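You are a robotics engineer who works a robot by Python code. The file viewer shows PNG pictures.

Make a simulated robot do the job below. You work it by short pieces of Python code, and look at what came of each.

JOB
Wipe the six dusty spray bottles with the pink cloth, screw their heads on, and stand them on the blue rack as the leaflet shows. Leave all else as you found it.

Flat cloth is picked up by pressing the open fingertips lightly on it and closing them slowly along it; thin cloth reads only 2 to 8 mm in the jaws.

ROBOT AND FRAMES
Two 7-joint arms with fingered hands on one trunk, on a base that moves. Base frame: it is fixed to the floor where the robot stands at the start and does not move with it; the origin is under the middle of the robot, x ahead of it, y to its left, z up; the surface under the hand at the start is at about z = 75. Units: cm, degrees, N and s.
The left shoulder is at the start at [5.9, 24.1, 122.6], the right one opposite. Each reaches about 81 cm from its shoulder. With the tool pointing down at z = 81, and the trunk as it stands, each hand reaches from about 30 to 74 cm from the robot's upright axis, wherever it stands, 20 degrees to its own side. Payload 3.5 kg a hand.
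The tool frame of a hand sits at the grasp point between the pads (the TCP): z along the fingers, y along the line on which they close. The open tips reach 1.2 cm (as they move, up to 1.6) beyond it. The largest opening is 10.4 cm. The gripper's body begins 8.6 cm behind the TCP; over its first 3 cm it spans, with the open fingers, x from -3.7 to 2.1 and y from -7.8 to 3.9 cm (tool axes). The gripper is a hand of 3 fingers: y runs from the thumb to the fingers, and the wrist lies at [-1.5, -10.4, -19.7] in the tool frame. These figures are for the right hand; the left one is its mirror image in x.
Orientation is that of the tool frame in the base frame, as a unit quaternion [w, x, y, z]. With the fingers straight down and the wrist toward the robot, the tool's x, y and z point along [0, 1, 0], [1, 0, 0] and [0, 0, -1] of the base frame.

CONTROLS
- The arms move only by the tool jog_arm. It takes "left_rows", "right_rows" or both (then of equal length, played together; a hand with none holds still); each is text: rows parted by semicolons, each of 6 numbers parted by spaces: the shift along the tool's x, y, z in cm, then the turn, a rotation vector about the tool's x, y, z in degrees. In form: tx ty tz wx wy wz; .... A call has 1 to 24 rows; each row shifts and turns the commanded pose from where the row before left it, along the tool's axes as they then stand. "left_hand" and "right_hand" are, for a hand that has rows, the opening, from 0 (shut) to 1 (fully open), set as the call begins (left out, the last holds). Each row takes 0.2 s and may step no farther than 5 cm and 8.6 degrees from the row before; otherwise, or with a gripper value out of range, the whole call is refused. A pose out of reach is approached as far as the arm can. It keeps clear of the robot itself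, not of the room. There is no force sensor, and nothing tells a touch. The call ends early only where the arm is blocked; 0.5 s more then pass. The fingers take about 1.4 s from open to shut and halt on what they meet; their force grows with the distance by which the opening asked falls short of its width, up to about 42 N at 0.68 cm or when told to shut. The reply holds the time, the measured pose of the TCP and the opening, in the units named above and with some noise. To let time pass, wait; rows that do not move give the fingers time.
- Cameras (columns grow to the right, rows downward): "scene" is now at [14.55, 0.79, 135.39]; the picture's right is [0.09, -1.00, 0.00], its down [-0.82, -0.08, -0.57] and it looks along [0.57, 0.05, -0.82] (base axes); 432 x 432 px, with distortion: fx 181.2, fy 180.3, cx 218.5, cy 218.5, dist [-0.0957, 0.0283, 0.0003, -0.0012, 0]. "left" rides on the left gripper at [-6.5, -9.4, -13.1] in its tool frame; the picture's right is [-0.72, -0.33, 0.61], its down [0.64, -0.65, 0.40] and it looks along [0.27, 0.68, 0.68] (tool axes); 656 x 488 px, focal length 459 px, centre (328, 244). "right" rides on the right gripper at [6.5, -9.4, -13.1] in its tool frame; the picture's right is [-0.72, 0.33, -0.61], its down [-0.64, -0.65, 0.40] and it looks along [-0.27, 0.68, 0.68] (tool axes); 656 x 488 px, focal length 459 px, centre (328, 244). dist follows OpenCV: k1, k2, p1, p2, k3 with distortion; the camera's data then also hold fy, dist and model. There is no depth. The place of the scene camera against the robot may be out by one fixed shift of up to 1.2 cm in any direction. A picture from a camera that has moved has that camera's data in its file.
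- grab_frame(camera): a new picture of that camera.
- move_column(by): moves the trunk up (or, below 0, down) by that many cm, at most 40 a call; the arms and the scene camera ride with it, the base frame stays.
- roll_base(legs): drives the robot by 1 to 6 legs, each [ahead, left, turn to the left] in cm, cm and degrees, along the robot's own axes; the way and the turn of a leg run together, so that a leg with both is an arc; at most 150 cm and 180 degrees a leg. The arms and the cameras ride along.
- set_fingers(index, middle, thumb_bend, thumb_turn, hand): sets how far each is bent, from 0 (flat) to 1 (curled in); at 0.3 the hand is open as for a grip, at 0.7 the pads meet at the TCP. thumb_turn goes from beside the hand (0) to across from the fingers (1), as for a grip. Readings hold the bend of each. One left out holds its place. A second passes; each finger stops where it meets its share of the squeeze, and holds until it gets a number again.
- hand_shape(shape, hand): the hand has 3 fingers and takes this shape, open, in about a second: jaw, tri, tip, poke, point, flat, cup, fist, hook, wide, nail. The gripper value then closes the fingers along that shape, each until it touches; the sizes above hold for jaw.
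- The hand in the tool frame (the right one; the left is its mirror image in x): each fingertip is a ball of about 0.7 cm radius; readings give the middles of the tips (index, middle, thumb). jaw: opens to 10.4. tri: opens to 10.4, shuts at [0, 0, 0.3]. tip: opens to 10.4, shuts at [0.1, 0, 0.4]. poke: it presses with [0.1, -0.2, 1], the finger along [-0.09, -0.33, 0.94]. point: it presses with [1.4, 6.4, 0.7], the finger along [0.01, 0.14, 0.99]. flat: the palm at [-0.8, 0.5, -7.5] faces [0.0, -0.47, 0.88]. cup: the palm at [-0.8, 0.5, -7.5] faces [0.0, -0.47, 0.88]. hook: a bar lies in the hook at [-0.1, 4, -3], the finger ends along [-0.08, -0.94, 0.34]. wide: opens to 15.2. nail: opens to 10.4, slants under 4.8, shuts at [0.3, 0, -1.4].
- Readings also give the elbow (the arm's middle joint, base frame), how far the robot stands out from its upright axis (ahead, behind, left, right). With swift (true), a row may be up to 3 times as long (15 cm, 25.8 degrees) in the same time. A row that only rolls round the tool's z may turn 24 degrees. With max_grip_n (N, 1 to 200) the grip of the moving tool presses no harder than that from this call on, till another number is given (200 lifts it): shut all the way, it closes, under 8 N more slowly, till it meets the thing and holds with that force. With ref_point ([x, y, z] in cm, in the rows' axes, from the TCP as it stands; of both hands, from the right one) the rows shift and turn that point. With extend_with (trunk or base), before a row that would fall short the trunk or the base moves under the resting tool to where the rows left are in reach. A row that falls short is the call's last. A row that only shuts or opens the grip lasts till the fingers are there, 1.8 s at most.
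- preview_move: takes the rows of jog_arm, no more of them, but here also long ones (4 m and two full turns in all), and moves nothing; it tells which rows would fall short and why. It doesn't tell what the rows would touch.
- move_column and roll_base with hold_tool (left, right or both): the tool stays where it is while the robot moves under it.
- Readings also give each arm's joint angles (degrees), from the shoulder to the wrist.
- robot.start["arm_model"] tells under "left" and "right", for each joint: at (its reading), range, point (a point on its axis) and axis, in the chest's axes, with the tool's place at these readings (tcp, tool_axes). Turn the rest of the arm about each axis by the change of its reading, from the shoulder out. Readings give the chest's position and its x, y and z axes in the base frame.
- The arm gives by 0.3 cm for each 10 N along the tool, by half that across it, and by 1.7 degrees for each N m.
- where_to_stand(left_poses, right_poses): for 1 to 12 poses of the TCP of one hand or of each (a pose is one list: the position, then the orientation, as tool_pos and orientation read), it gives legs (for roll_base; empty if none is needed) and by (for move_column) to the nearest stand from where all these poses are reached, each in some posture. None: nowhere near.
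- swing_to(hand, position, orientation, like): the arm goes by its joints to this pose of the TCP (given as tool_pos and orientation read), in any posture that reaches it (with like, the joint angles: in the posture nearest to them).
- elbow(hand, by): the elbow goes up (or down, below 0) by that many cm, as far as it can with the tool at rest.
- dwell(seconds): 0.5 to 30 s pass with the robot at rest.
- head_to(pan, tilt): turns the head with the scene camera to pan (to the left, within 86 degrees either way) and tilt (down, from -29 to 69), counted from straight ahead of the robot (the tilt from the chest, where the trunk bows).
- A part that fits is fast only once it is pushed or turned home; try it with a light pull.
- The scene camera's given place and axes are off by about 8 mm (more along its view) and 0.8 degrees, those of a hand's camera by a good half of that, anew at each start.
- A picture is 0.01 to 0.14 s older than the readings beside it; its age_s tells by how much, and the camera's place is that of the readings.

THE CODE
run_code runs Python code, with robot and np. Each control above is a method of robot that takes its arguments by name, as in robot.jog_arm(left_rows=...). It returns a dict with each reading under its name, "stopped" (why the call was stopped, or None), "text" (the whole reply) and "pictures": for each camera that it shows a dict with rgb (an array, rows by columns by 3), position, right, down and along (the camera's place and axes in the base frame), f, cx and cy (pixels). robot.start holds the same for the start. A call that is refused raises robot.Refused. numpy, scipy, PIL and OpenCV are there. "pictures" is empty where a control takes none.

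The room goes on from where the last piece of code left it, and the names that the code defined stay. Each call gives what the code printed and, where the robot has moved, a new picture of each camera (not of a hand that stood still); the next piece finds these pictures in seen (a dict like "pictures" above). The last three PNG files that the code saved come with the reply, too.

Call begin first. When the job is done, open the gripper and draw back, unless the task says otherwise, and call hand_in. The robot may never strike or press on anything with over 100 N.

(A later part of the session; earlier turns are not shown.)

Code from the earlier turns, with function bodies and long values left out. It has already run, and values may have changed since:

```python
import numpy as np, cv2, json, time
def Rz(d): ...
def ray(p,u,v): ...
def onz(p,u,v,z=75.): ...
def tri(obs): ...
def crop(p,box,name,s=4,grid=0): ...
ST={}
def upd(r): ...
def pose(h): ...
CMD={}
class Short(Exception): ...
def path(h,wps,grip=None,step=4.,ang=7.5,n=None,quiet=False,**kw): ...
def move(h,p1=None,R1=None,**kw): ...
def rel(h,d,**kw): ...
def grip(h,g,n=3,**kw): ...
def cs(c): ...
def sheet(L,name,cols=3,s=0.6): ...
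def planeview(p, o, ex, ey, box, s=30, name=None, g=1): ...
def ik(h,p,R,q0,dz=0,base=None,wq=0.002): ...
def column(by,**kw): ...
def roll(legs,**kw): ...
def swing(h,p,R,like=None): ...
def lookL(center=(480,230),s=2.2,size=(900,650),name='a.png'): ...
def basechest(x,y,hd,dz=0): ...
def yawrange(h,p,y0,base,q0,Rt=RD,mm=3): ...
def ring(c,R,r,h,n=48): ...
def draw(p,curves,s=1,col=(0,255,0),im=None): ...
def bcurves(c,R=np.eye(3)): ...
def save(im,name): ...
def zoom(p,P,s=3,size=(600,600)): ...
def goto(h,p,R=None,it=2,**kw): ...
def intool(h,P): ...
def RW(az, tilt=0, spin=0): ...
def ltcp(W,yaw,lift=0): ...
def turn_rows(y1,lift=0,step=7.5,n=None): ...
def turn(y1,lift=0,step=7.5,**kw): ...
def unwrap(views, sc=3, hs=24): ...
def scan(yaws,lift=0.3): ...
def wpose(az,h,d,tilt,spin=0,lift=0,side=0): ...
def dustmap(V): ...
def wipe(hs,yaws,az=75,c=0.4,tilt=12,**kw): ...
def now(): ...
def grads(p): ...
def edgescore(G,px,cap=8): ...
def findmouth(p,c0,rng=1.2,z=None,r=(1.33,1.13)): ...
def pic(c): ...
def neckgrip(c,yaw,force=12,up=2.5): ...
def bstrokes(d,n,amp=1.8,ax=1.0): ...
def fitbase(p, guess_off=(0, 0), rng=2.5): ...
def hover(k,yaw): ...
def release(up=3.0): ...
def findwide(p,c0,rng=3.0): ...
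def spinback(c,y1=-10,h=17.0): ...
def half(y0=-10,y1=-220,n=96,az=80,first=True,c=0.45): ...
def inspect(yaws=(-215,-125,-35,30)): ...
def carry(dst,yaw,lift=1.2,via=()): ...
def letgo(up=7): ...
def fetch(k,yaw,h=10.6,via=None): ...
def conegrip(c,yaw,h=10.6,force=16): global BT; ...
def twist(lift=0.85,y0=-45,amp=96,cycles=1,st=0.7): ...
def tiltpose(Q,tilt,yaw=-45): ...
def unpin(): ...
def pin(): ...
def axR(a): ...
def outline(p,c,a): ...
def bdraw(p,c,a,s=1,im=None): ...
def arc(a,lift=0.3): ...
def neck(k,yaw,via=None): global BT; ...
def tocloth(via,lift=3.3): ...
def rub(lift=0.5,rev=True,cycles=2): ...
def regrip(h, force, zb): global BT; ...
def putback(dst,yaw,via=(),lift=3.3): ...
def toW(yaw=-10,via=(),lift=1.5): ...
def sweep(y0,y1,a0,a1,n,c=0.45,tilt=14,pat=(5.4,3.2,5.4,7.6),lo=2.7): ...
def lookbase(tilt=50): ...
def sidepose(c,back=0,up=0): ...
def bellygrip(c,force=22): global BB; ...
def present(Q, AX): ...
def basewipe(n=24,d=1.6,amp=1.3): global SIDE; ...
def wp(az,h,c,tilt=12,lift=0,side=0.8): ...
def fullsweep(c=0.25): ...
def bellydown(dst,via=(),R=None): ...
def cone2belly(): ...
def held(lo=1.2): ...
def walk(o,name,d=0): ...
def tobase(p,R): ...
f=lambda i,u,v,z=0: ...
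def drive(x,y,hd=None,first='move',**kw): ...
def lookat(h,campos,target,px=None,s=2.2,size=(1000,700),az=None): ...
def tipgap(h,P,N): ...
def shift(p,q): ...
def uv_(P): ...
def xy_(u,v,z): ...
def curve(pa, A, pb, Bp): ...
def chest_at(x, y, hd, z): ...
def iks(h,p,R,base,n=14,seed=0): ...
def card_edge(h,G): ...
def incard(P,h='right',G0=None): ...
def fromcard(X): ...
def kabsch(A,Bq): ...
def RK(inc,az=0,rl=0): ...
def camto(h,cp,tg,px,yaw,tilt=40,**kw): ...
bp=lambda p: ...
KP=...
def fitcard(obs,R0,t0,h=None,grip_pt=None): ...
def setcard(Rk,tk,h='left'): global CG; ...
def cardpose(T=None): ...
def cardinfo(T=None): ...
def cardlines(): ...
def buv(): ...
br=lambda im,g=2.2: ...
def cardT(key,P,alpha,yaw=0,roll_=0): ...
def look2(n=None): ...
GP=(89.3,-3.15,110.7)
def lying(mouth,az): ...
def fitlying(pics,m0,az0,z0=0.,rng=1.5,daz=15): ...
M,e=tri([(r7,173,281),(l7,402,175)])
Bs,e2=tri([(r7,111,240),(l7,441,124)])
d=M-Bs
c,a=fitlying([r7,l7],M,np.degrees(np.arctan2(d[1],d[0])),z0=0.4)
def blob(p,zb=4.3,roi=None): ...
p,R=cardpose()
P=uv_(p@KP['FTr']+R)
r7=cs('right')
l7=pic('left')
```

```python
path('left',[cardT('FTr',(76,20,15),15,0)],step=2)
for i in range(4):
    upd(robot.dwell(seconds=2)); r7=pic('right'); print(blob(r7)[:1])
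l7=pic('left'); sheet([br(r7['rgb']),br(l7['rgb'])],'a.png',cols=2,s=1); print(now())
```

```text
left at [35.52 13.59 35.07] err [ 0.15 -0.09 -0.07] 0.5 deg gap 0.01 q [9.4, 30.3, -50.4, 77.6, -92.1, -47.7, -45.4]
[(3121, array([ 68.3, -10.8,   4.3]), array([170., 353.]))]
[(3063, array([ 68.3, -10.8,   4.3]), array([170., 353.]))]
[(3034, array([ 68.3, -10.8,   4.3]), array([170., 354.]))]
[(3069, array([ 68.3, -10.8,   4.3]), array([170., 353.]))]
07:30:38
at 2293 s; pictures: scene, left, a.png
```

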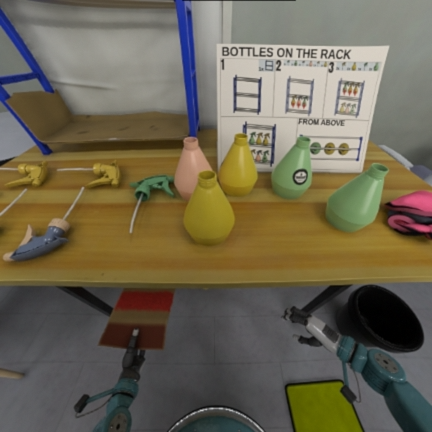

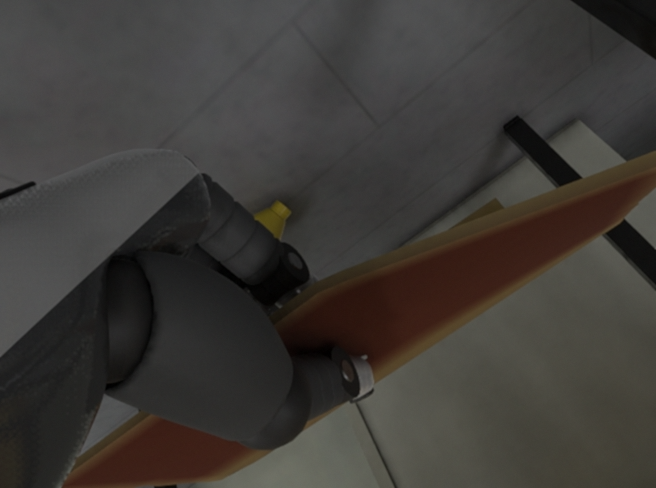

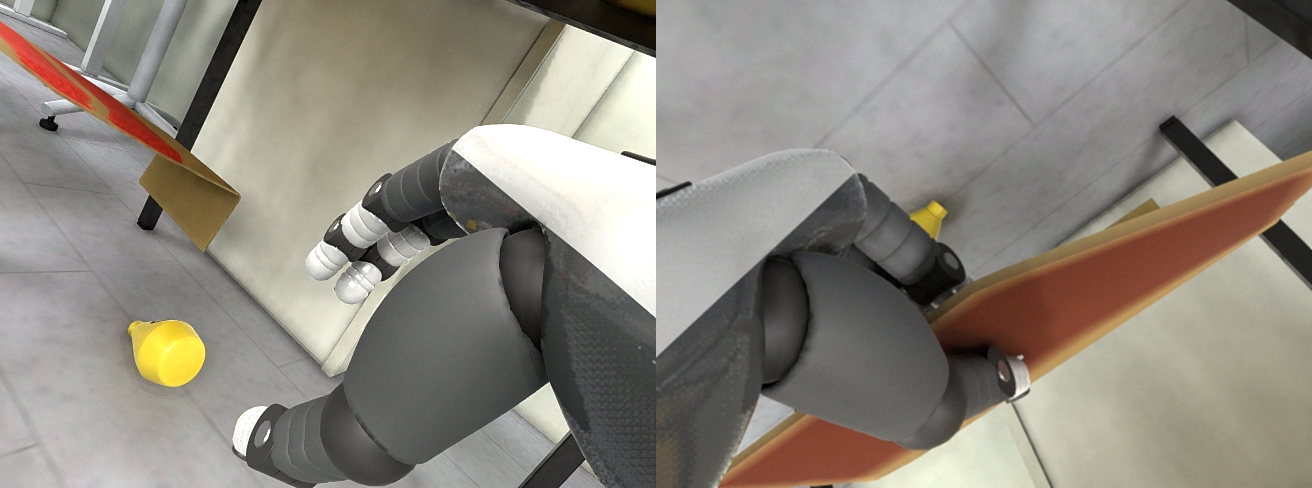

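```python
def cardB(P,alpha,yaw=0,roll_=0,key=(90.3,39.15,119.75)):
    # flap tip centre at P given in the robot's axes
    bx,by,bh=ST['robot x, y, heading']
    return cardT(key,uv_(bp(P)),alpha,bh-7.3+yaw,roll_)
def inb(P):
    bx,by,bh=ST['robot x, y, heading']; return Rz(-bh)@(np.array(P,float)-[bx,by,0])
def tipB():
    R,t=cardpose(); return inb(R@np.array((90.3,39.15,119.75))+t)
roll([[0,0,-12]]); r7=cs('right'); bb=inb(xy_(*blob(r7)[0][1])); print(bb,tipB())
path('left',[cardB([bb[0]+9,bb[1]+2,14],17),cardB([bb[0]+8,bb[1]+2,0.2],25)],step=2)
path('left',[cardB([bb[0]-4,bb[1]+2,0.2],27)],step=0.7)
r7=cs('right'); l7=pic('left'); print(blob(r7)[:1],tipB()); sheet([br(r7['rgb']),br(l7['rgb'])],'a.png',cols=2,s=1); print(now())
```

```text
base [-4.29, -18.38, -5.3] L [41.33  4.46 35.07] R [ 37.66 -45.55  38.55]
[71.74 23.3   4.3 ] [82.29 27.84 14.48]
left at [42.47  1.99 27.03] err [-0.04 -0.06  0.06] 0.3 deg gap 0.01 q [18.7, 19.9, -53.1, 56.4, -91.2, -40.0, -41.3]
left at [31.48  3.04 28.06] err [-0.04 -0.03 -0.12] 0.2 deg gap 0.01 q [5.2, 24.4, -54.7, 66.1, -93.1, -47.9, -41.6]
[(1171, array([60. , -2.9,  4.3]), array([ 13., 264.]))] [67.79 25.29  0.17]
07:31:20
at 2302 s; pictures: scene, right, left, a.png
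```

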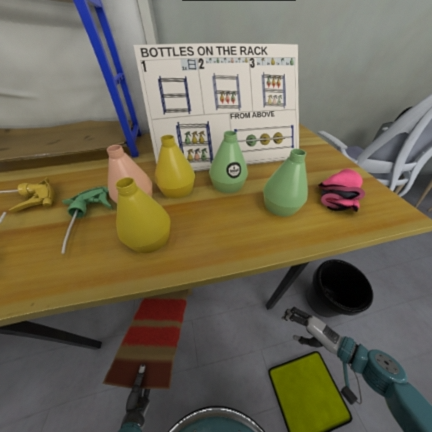

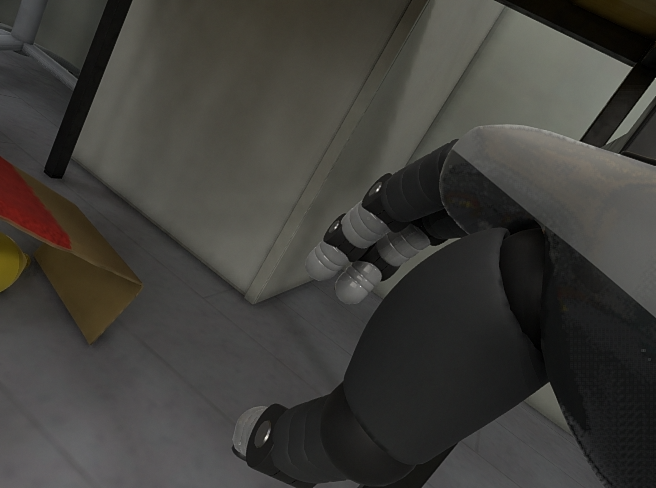

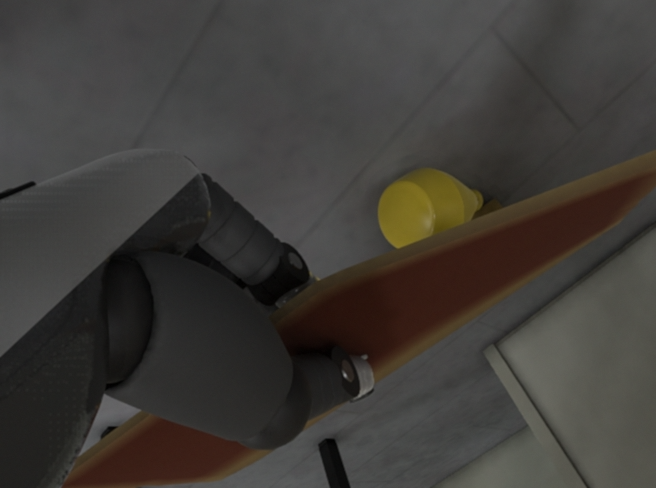

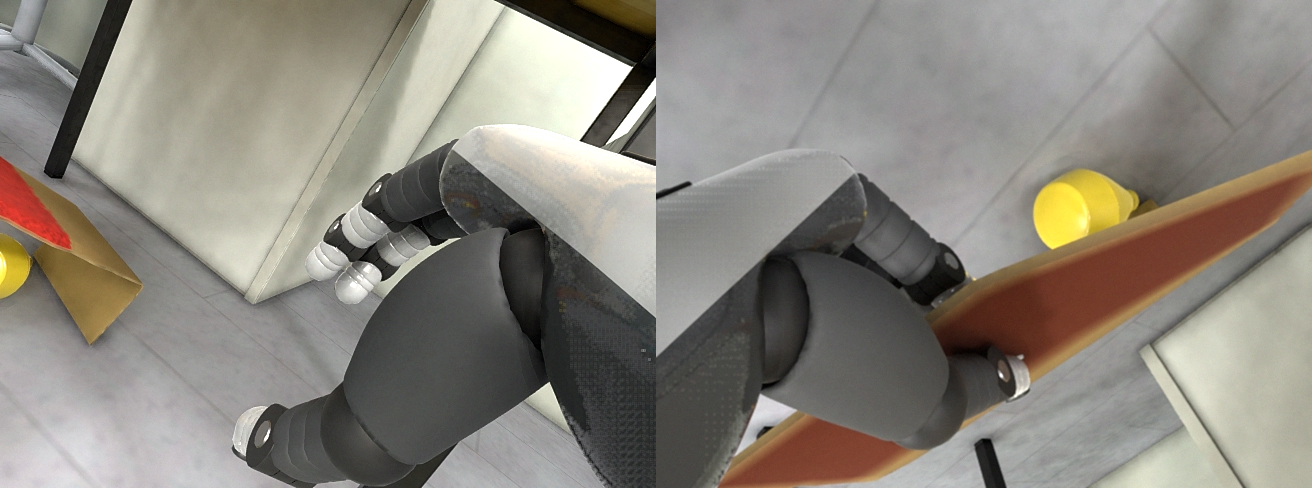

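```python
camto('right',bp([28,-26,48]),bp([62,28,4]),(170,230),40)
Ls=[]
for i in range(3):
    r7=cs('right'); bb=inb(xy_(*blob(r7)[0][1])); t=tipB(); print('bottle',blob(r7)[0][1],bb,t); Ls.append(br(r7['rgb'],1.6))
    path('left',[cardB([72,25.3,1.0],27)],step=1.5,quiet=True)
    dy=bb[1]-25.3; dx=max(0,bb[0]+11-72)
    roll([[float(dx),float(np.clip(dy+2,-14,14)),0]])
    path('left',[cardB([72,25.3,0.2],27),cardB([66,25.3,0.2],27)],step=1.0,quiet=True)
    roll([[-10,0,0]]); upd(robot.dwell(seconds=1.5))
    r7=pic('right'); bb=inb(xy_(*blob(r7)[0][1]))
    if abs(bb[1]-25)>14 or bb[0]>68: break
r7=cs('right'); Ls.append(br(r7['rgb'],1.6)); print('bottle',blob(r7)[0][1],inb(xy_(*blob(r7)[0][1]))); sheet(Ls,'a.png',cols=2,s=0.9); print(now())
```

```text
right at [ 33.98 -40.82  37.96] err [-0.03 -0.13 -0.05] 0.3 deg gap 5.67 q [0.1, 35.3, -12.8, 99.8, 96.8, -34.3, -77.4]
bottle [56.2 -1.7  4.3] [57.79 29.3   4.3 ] [67.76 25.28  0.14]
base [-3.92, -11.74, -5.0] L [36.06  8.68 28.86] R [ 34.53 -34.61  38.09]
base [-13.42, -11.43, -5.0] L [20.24 11.2  27.96] R [ 24.74 -33.81  38.07]
bottle [45.  22.7  4.3] [51.5  44.32  4.3 ]
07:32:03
at 2313 s; pictures: scene, right, left, a.png
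```

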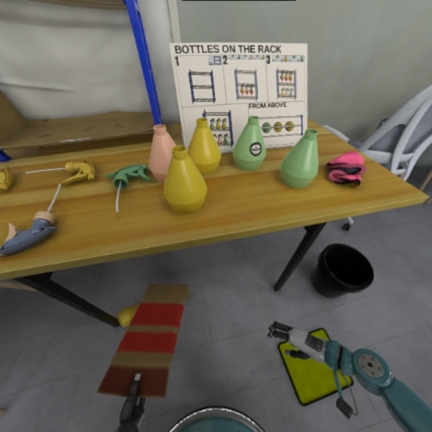

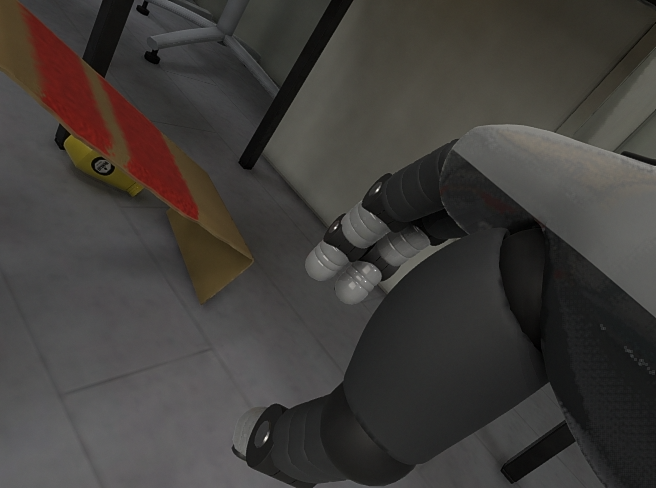

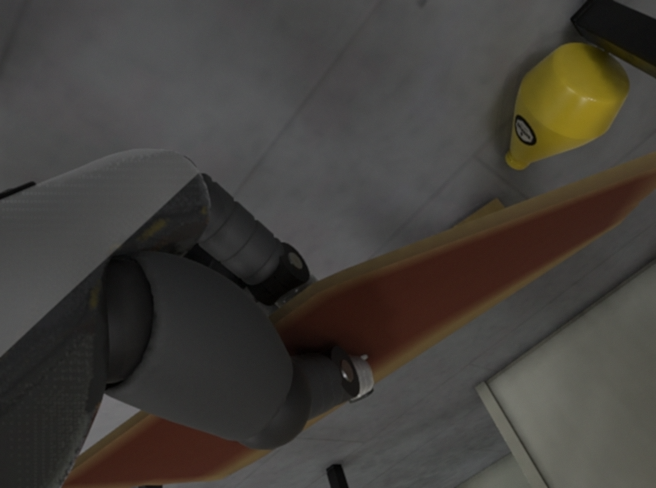

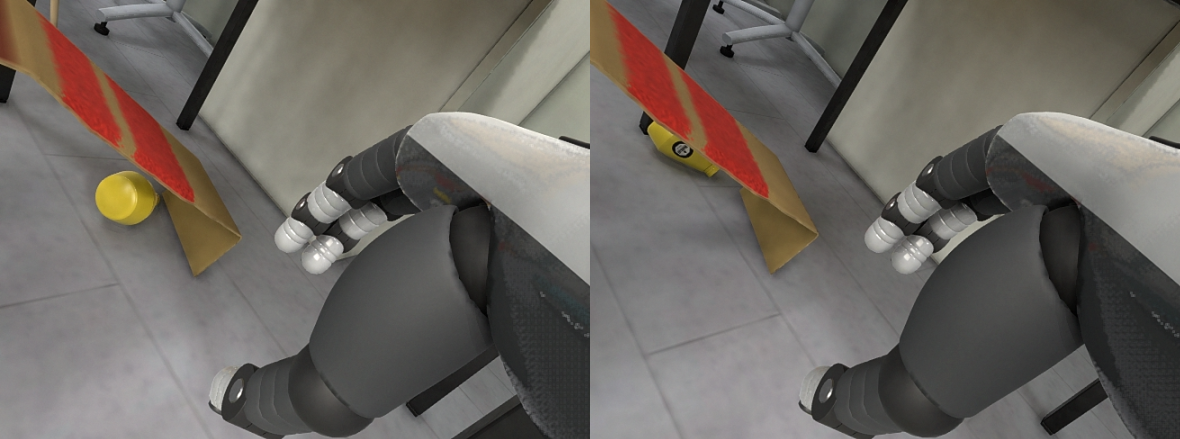

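```python
path('left',[cardB([76,25.3,14],18)],step=2,quiet=True)
b=xy_(-16,-14,0); drive(b[0],b[1],10)
print(uv_(bp(tipB())))
path('left',[cardT('FTr',(56,27.3,13),18,2),cardT('FTr',(55,27.3,0.3),26,2)],step=2,quiet=True)
r6=cs('right'); l6=pic('left')
path('left',[cardT('FTr',(47,26.5,0.3),27,2)],step=0.6,quiet=True)
r7=cs('right'); l7=pic('left'); print(blob(r7)[:1],blob(l7)[:1]); sheet([br(x['rgb'],1.6) for x in (r6,l6,r7,l7)],'a.png',cols=2,s=0.9); print(now())
```

```text
base [-14.29, -15.91, 10.3] L [19.03 14.97 36.49] R [ 28.55 -27.61  37.98]
[58.57 15.14 13.95]
[(3700, array([37.9, 10.2,  4.3]), array([132., 253.]))] [(2066, array([34.3,  8.6,  4.3]), array([332., 252.]))]
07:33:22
at 2325 s; pictures: scene, right, left, a.png
```

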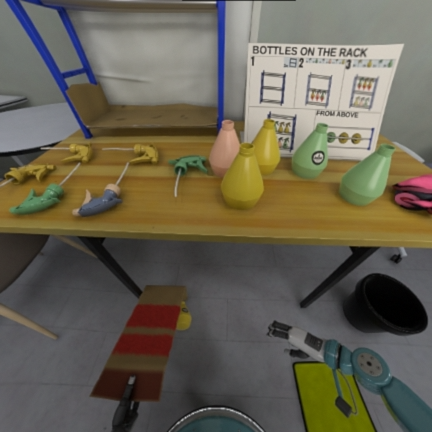

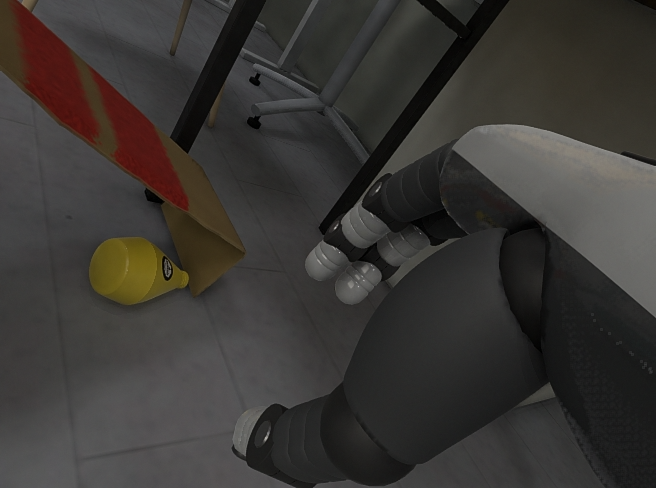

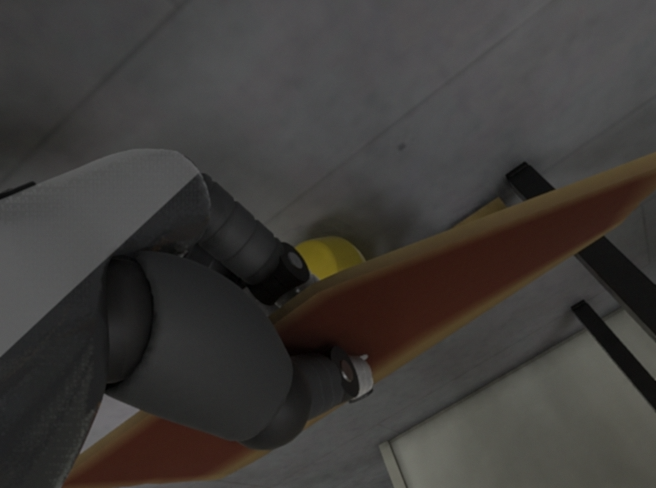

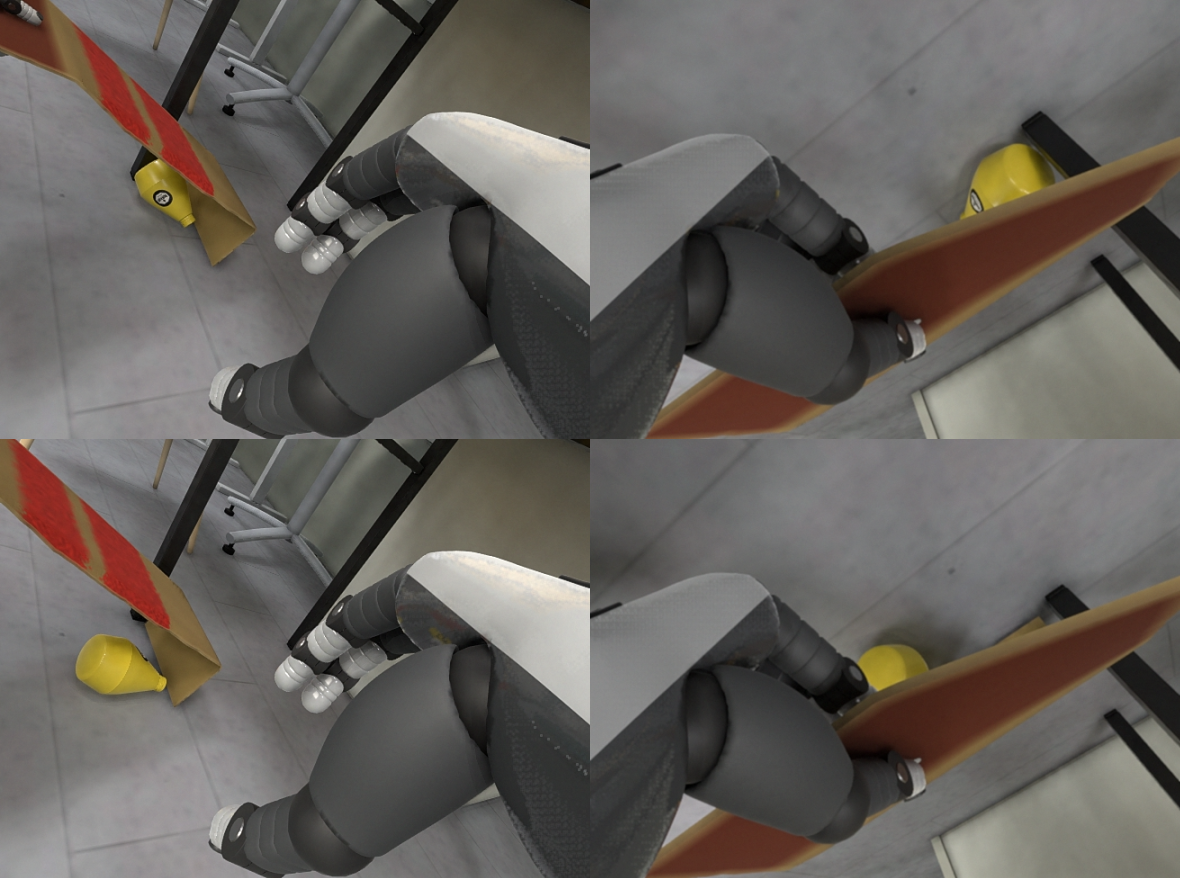

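```python
def bottleB():
    r=cs('right'); bl=blob(r)
    if not bl: raise Short('no bottle in view')
    return r,bl[0][1],inb(xy_(*bl[0][1]))
Ls=[]
for i in range(3):
    path('left',[cardB([72,25.3,13],19)],step=2.5,quiet=True); upd(robot.dwell(seconds=1.5))
    r7,U,bb=bottleB(); print('bottle',U,bb); Ls.append(br(r7['rgb'],1.4))
    if U[0]<8: break
    dx=bb[0]+12-76; dy=bb[1]-25.3
    if buv()[1]+dy<-22 and buv()[0]+dx>-26: print('near mat',dx,dy); dy=-22-buv()[1]
    roll([[float(dx),float(dy),0]]); bb=inb(xy_(*U))
    path('left',[cardB([bb[0]+12,bb[1],12],20),cardB([bb[0]+12,bb[1],0.2],27)],step=2.5,quiet=True)
    path('left',[cardB([bb[0]-1,bb[1],0.2],29)],step=0.8,quiet=True)
path('left',[cardB([72,25.3,13],19)],step=2.5,quiet=True); upd(robot.dwell(seconds=1.5))
r7,U,bb=bottleB(); print('bottle',U,bb); Ls.append(br(r7['rgb'],1.4)); sheet(Ls,'a.png',cols=2,s=0.9); print(now())
```

```text
bottle [36.9  5.9  4.3] [54.06 17.06  4.3 ]
base [-22.58, -25.28, 10.0] L [ 6.54  4.85 35.88] R [ 20.07 -37.17  37.95]
bottle [27.7  6.6  4.3] [54.62 26.27  4.3 ]
base [-32.27, -26.04, 10.3] L [-2.27  4.53 35.91] R [ 10.74 -37.91  38.  ]
bottle [18.7  6.6  4.3] [55.44 25.46  4.3 ]
base [-40.56, -27.37, 10.1] L [-11.14   3.13  35.86] R [  2.52 -39.27  38.06]
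bottle [8.7 6.6 4.3] [53.75 26.    4.3 ]
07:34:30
at 2360 s; pictures: scene, right, left, a.png
```

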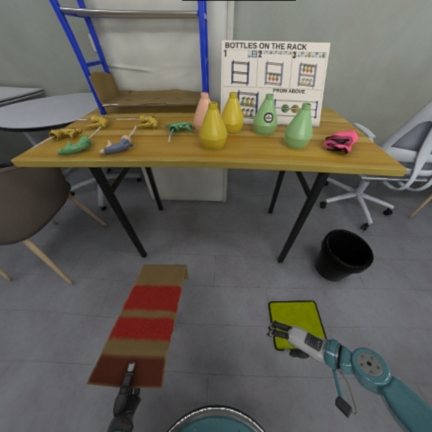

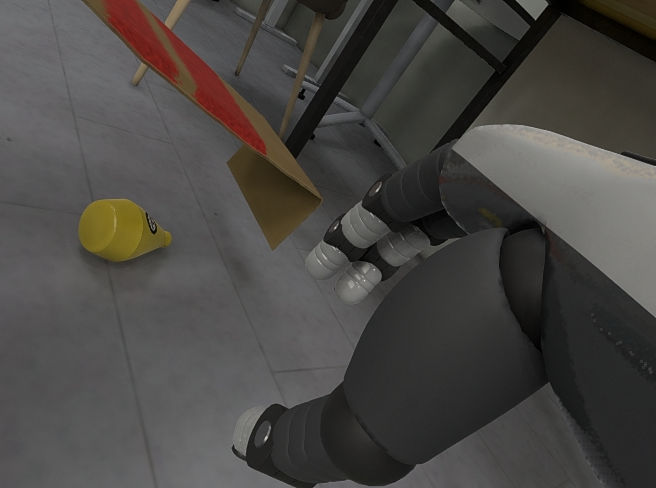

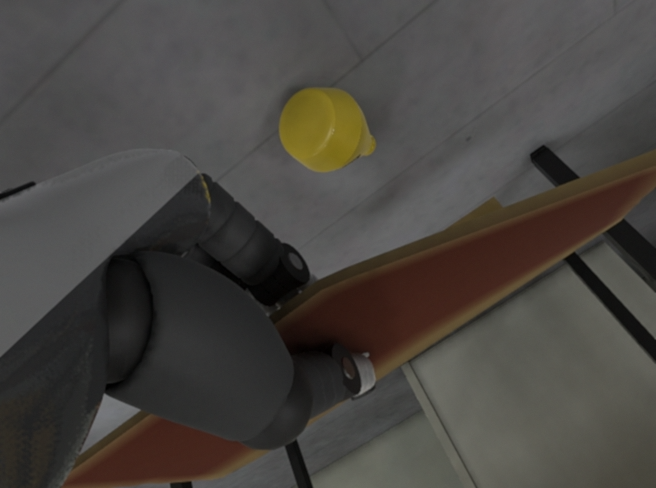

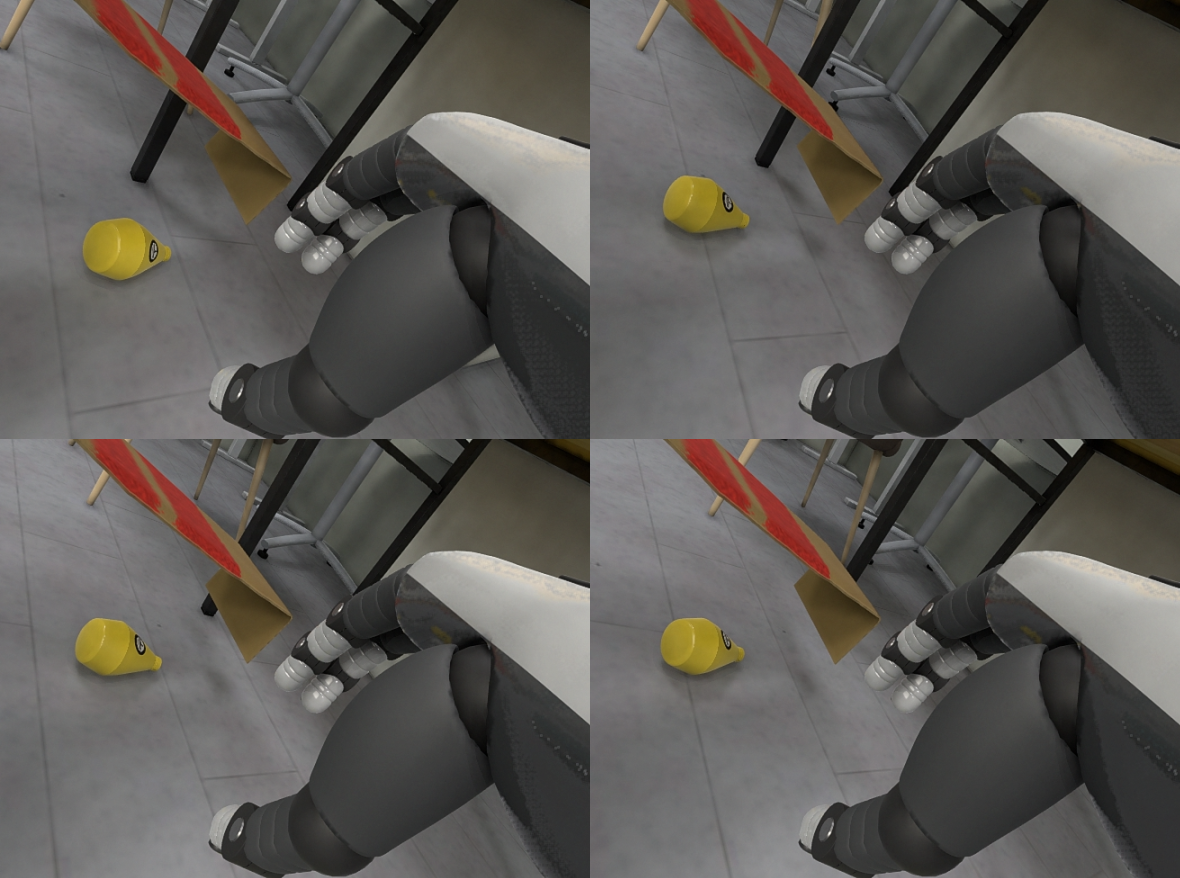

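```python
roll([[14,0,0]])
camto('right',bp([40,-24,50]),bp([48,26,6]),(170,230),60)
r7=cs('right'); l7=pic('left')
print(blob(r7)[:1],blob(l7)[:1])
c,a=fitlying([r7,l7],xy_(18,7.5,0),12,z0=0.0,rng=2,daz=25)
sheet([br(bdraw(r7,c,a),1.4),br(bdraw(l7,c,a),1.4)],'a.png',cols=2,s=1); print(now())
```

```text
base [-26.53, -24.72, 10.2] L [ 2.86  5.51 36.01] R [ 16.41 -36.79  38.03]
right at [ 22.69 -30.99  36.99] err [ 0.08  0.01 -0.11] 0.2 deg gap 5.67 q [32.2, 31.3, -29.9, 80.7, 86.9, -53.7, -55.0]
[(3087, array([10.6,  5.8,  4.3]), array([112., 244.]))] [(7842, array([9.1, 6.1, 4.3]), array([236.,  43.]))]
fit [16.43 11.03 23.91  0.36] -13.88 base [5.98 5.36 5.75] mouth [17.7   8.86  1.63] belly [9.3  6.35 4.58] az_uv 16.6077057560111
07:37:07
at 2364 s; pictures: scene, right, left, a.png
```

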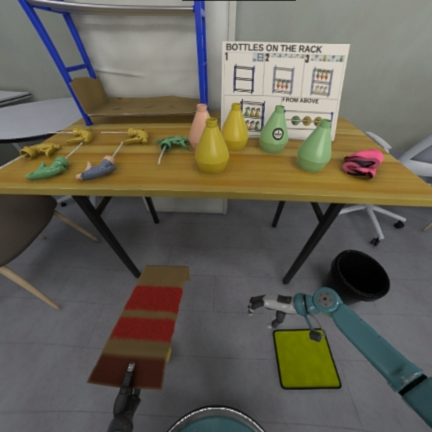

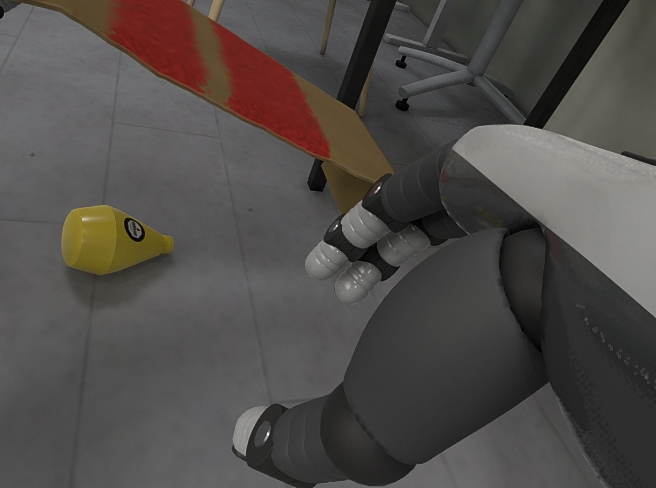

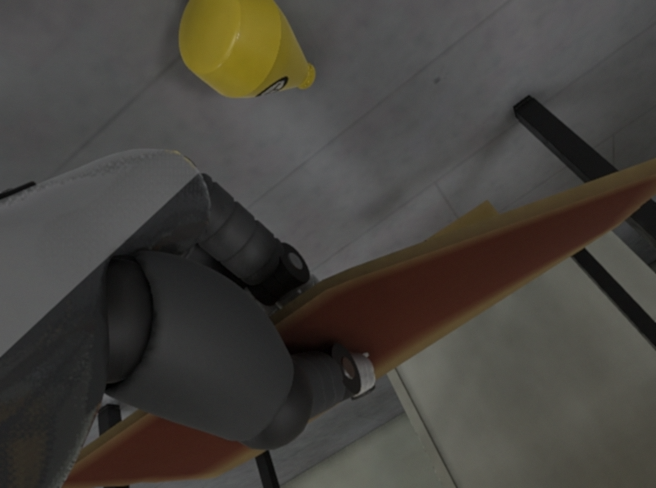

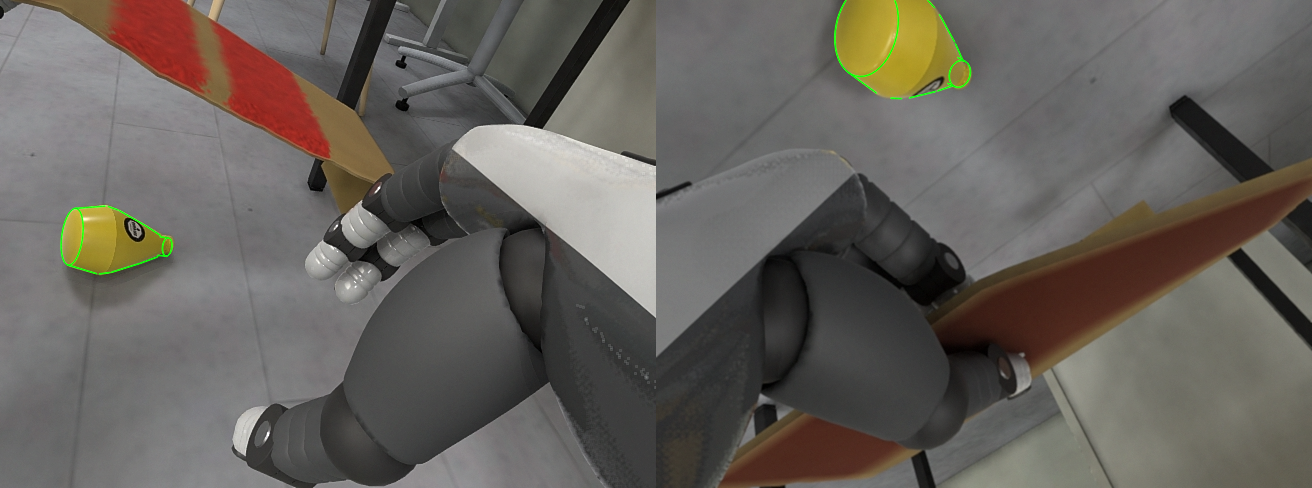

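```python
BM=uv_(c+12.9*a); BA=np.degrees(np.arctan2(*uv_(a)[1::-1])); print(BM,BA)
ax=np.array([np.cos(np.radians(BA)),np.sin(np.radians(BA)),0])
P0=BM+ax*7+[0,0,6]
wps=[cardT('FTr',(38,22,15),35,10),cardT('FTr',P0+[2,2,6],55,35),cardT('FTr',P0,71,BA+45)]
for w in wps: print(inb(w[0]))
path('left',wps,step=3,ang=6)
r7=cs('right'); l7=pic('left'); cardinfo()
crop(br(draw(r7,cardlines()),1.5),(50,100,380,380),'a.png',s=3,grid=20); save(br(draw(l7,cardlines()),1.5),'b.png'); print(now())
```

```text
[17.7   8.86  1.63] 16.607705756011104
[41.5  25.25 47.32]
[49.17 12.94 54.24]
[62.35 19.26 51.37]
left at [30.88  4.96 51.56] err [-0.27 -0.11  0.19] 0.4 deg gap 0.01 q [55.9, -0.7, -21.4, 85.8, 0.5, -111.6, -97.7]
{'FTf': [42.2, 0.5, 7.7], 'FTr': [24.2, 10.5, 7.7], 'Bf': [46.8, 9.2, 11.5], 'Br': [28.6, 19.0, 11.5]} axis [ 0.16  0.28 -0.95] alpha 71.3
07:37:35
at 2369 s; pictures: scene, left, a.png, b.png
```

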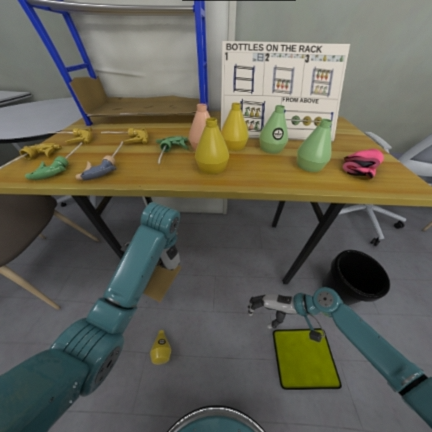

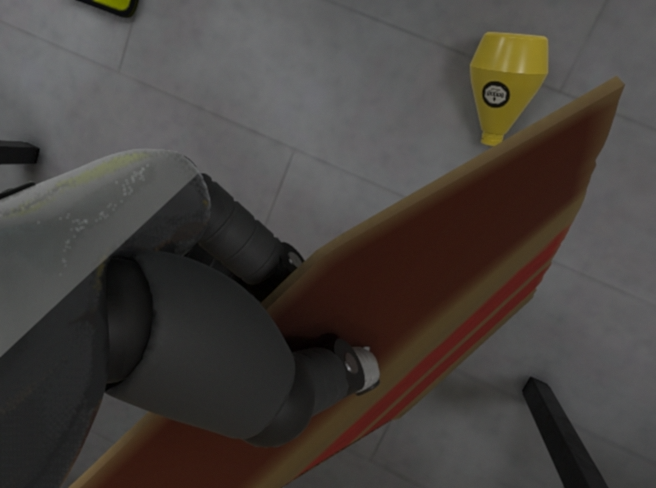

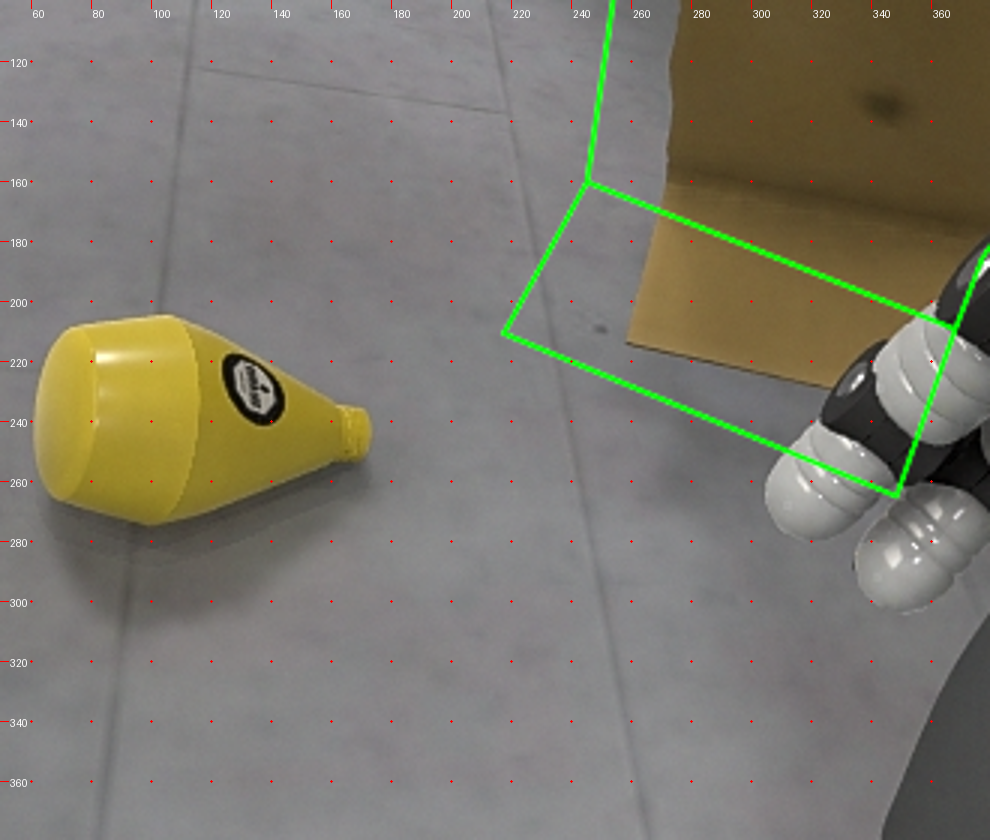

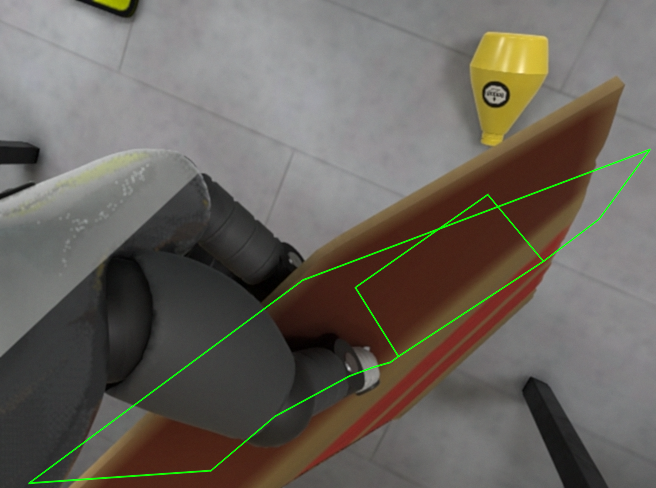

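```python
Rk,tk=fitcard([(r7,'FTr',(258,214)),(r7,'Br',(271,162)),(l7,'RC',(620,77)),(l7,'crest',(317,251)),(l7,'Br',(533,297)),(l7,'Bf',(398,418))],*cardpose(),h='left',grip_pt=GP); setcard(Rk,tk); cardinfo(); print(Rk.T@(pose('left')[0]-tk))
path('left',[cardT('FTr',BM+ax*5+[0,0,3],68,BA+45),cardT('FTr',BM+ax*3+[0,0,0.2],68,BA+45)],step=1.5,ang=4)
r7=cs('right'); l7=pic('left'); s=pic('scene'); cardinfo()
crop(br(draw(r7,cardlines()),1.5),(50,100,380,380),'a.png',s=3,grid=20); save(br(draw(l7,cardlines()),1.5),'b.png'); print(now())
```

```text
res [ 0.2  0.7  0.7 -2.2  0.1 -0.  -0.1  0.  -1.1  0.6  5.8 -2.7 -0.   0.2 -0.5]
{'FTf': [49.2, 3.2, 10.6], 'FTr': [30.3, 10.8, 7.4], 'Bf': [52.0, 12.3, 15.2], 'Br': [32.9, 19.8, 11.8]} axis [ 0.28  0.32 -0.91] alpha 65.0
[ 89.13  -3.67 110.73]
left at [27.02  0.82 44.87] err [-0.04 -0.01  0.01] 0.4 deg gap 0.01 q [58.5, 6.1, -43.9, 77.5, 18.7, -106.5, -85.7]
{'FTf': [38.7, -0.4, 1.8], 'FTr': [20.8, 9.7, 1.8], 'Bf': [43.3, 8.1, 6.2], 'Br': [25.1, 18.0, 6.1]} axis [ 0.18  0.33 -0.93] alpha 67.9
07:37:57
at 2372 s; pictures: scene, left, a.png, b.png
```

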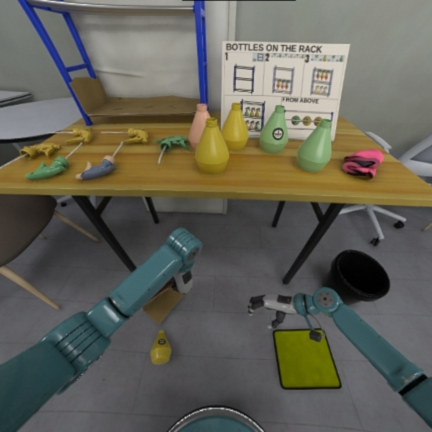

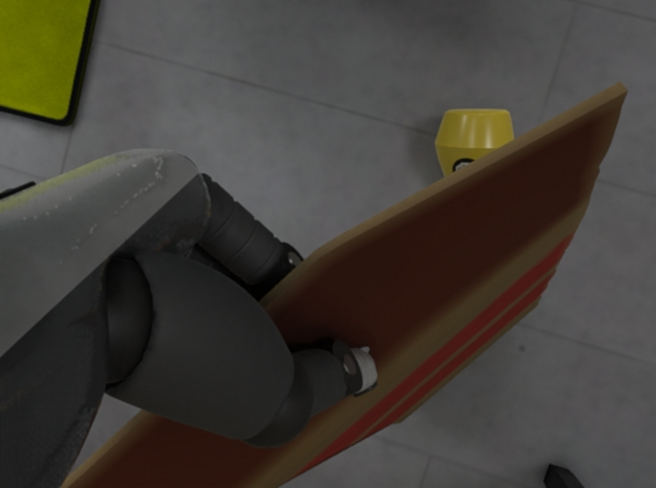

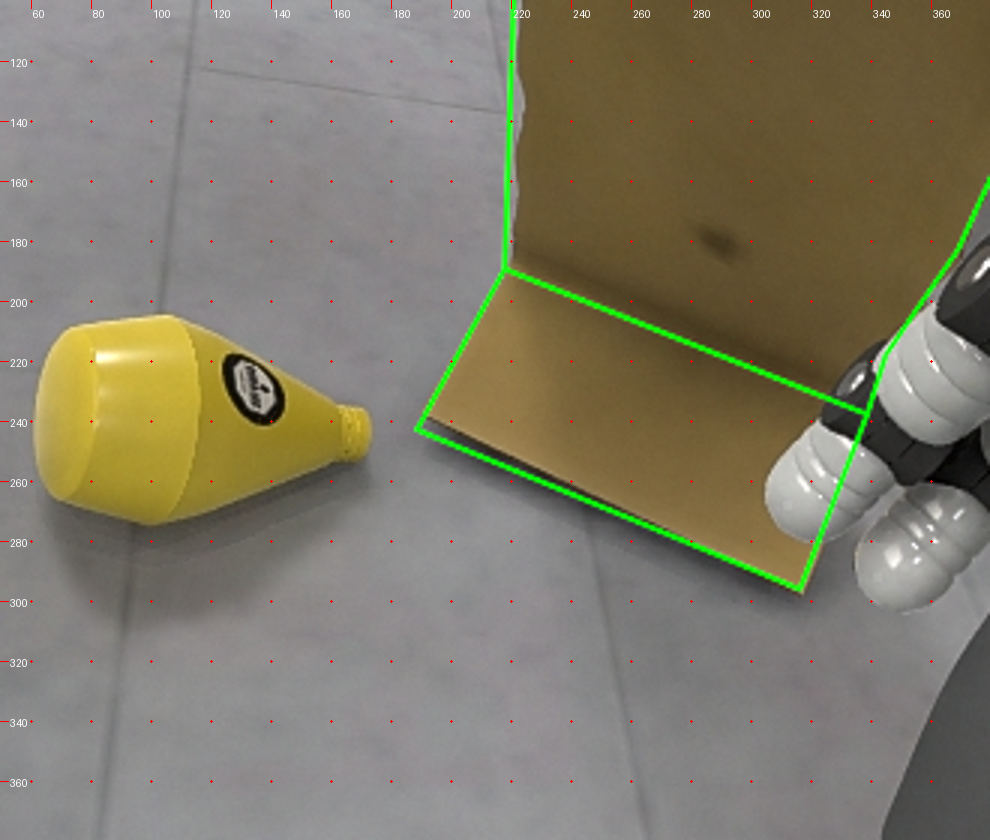

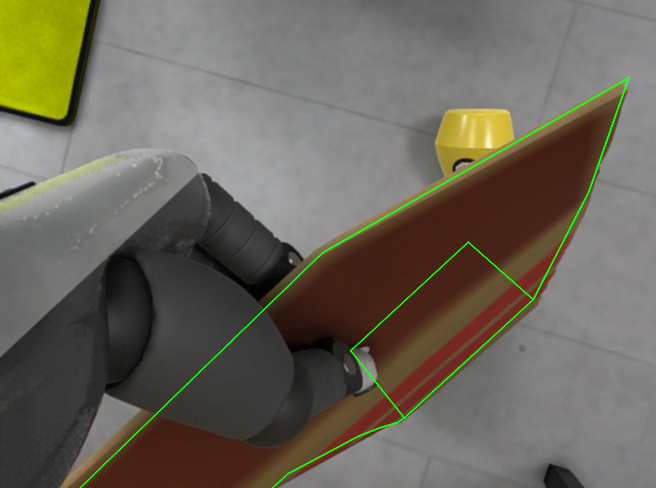

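```python
RV1=CMD['right']
camto('right',bp([30,-2,44]),xy_(*BM),(170,230),35)
RV2=CMD['right']; r8=cs('right')
crop(br(draw(r8,cardlines()),1.5),(50,120,330,360),'a.png',s=3.6,grid=20); crop(br(r7['rgb'],1.5),(140,210,230,270),'b.png',s=10,grid=10); print(now())
```

```text
right at [ 11.14 -16.68  29.44] err [-0.1  -0.25 -0.11] 0.3 deg gap 5.67 q [13.1, 5.4, -33.0, 83.2, 24.1, -30.4, -8.4]
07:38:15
at 2374 s; pictures: scene, right, a.png, b.png
```

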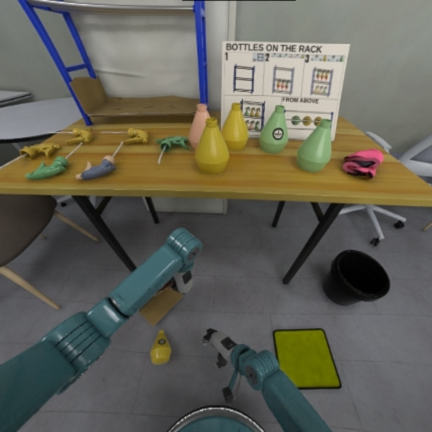

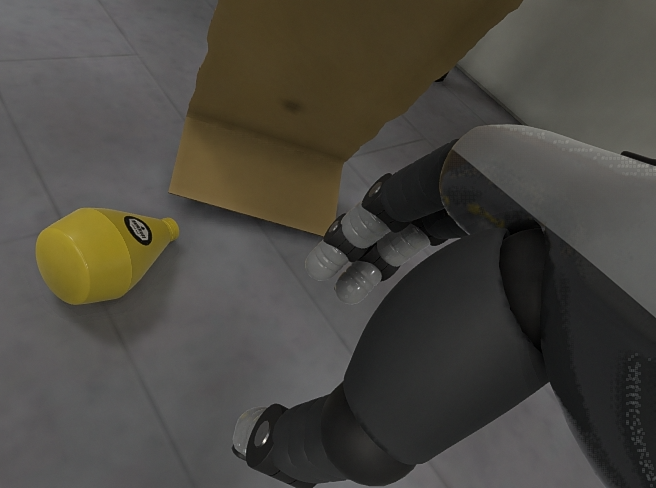

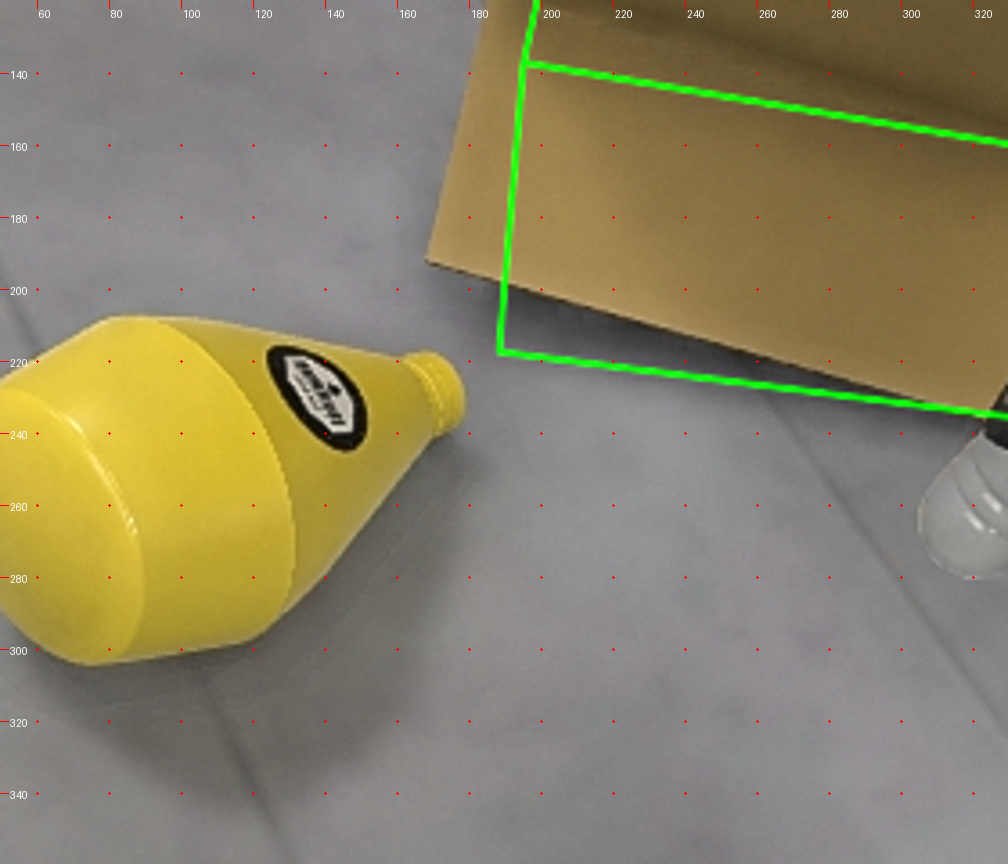

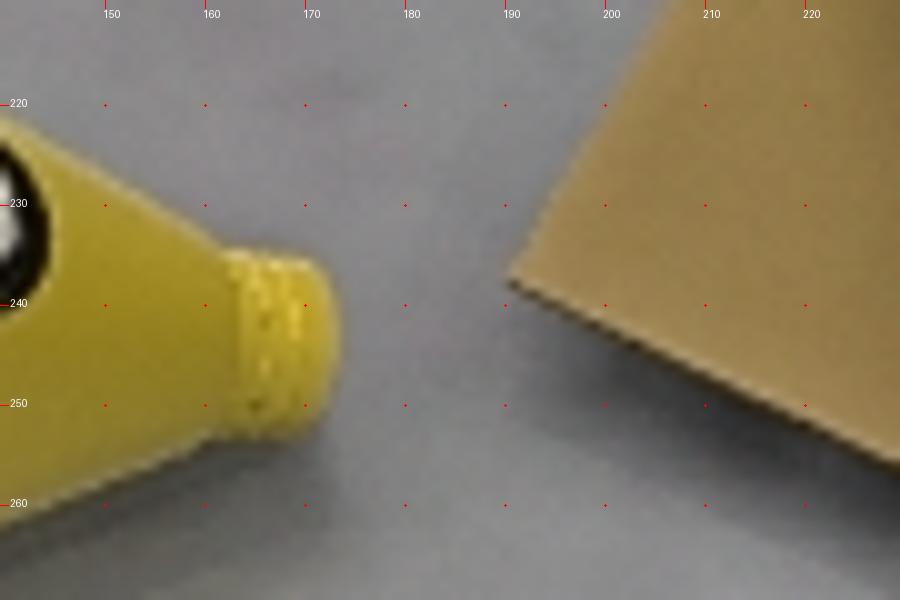

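```python
Ls=[]
for i in range(6):
    r8=cs('right'); Ls.append(np.array(crop(br(r8['rgb'],1.5),(100,90,380,290),None,s=1.7)))
l8=pic('left'); print(ST['left_fingertips'])
sheet(Ls,'a.png',cols=3,s=1); save(br(draw(l8,cardlines()),1.5),'b.png')
```

```text
[[-0.55, 0.0, 0.34], [1.09, 0.25, 0.21], [0.14, -1.03, 0.24]]
at 2377 s; pictures: scene, a.png, b.png
```

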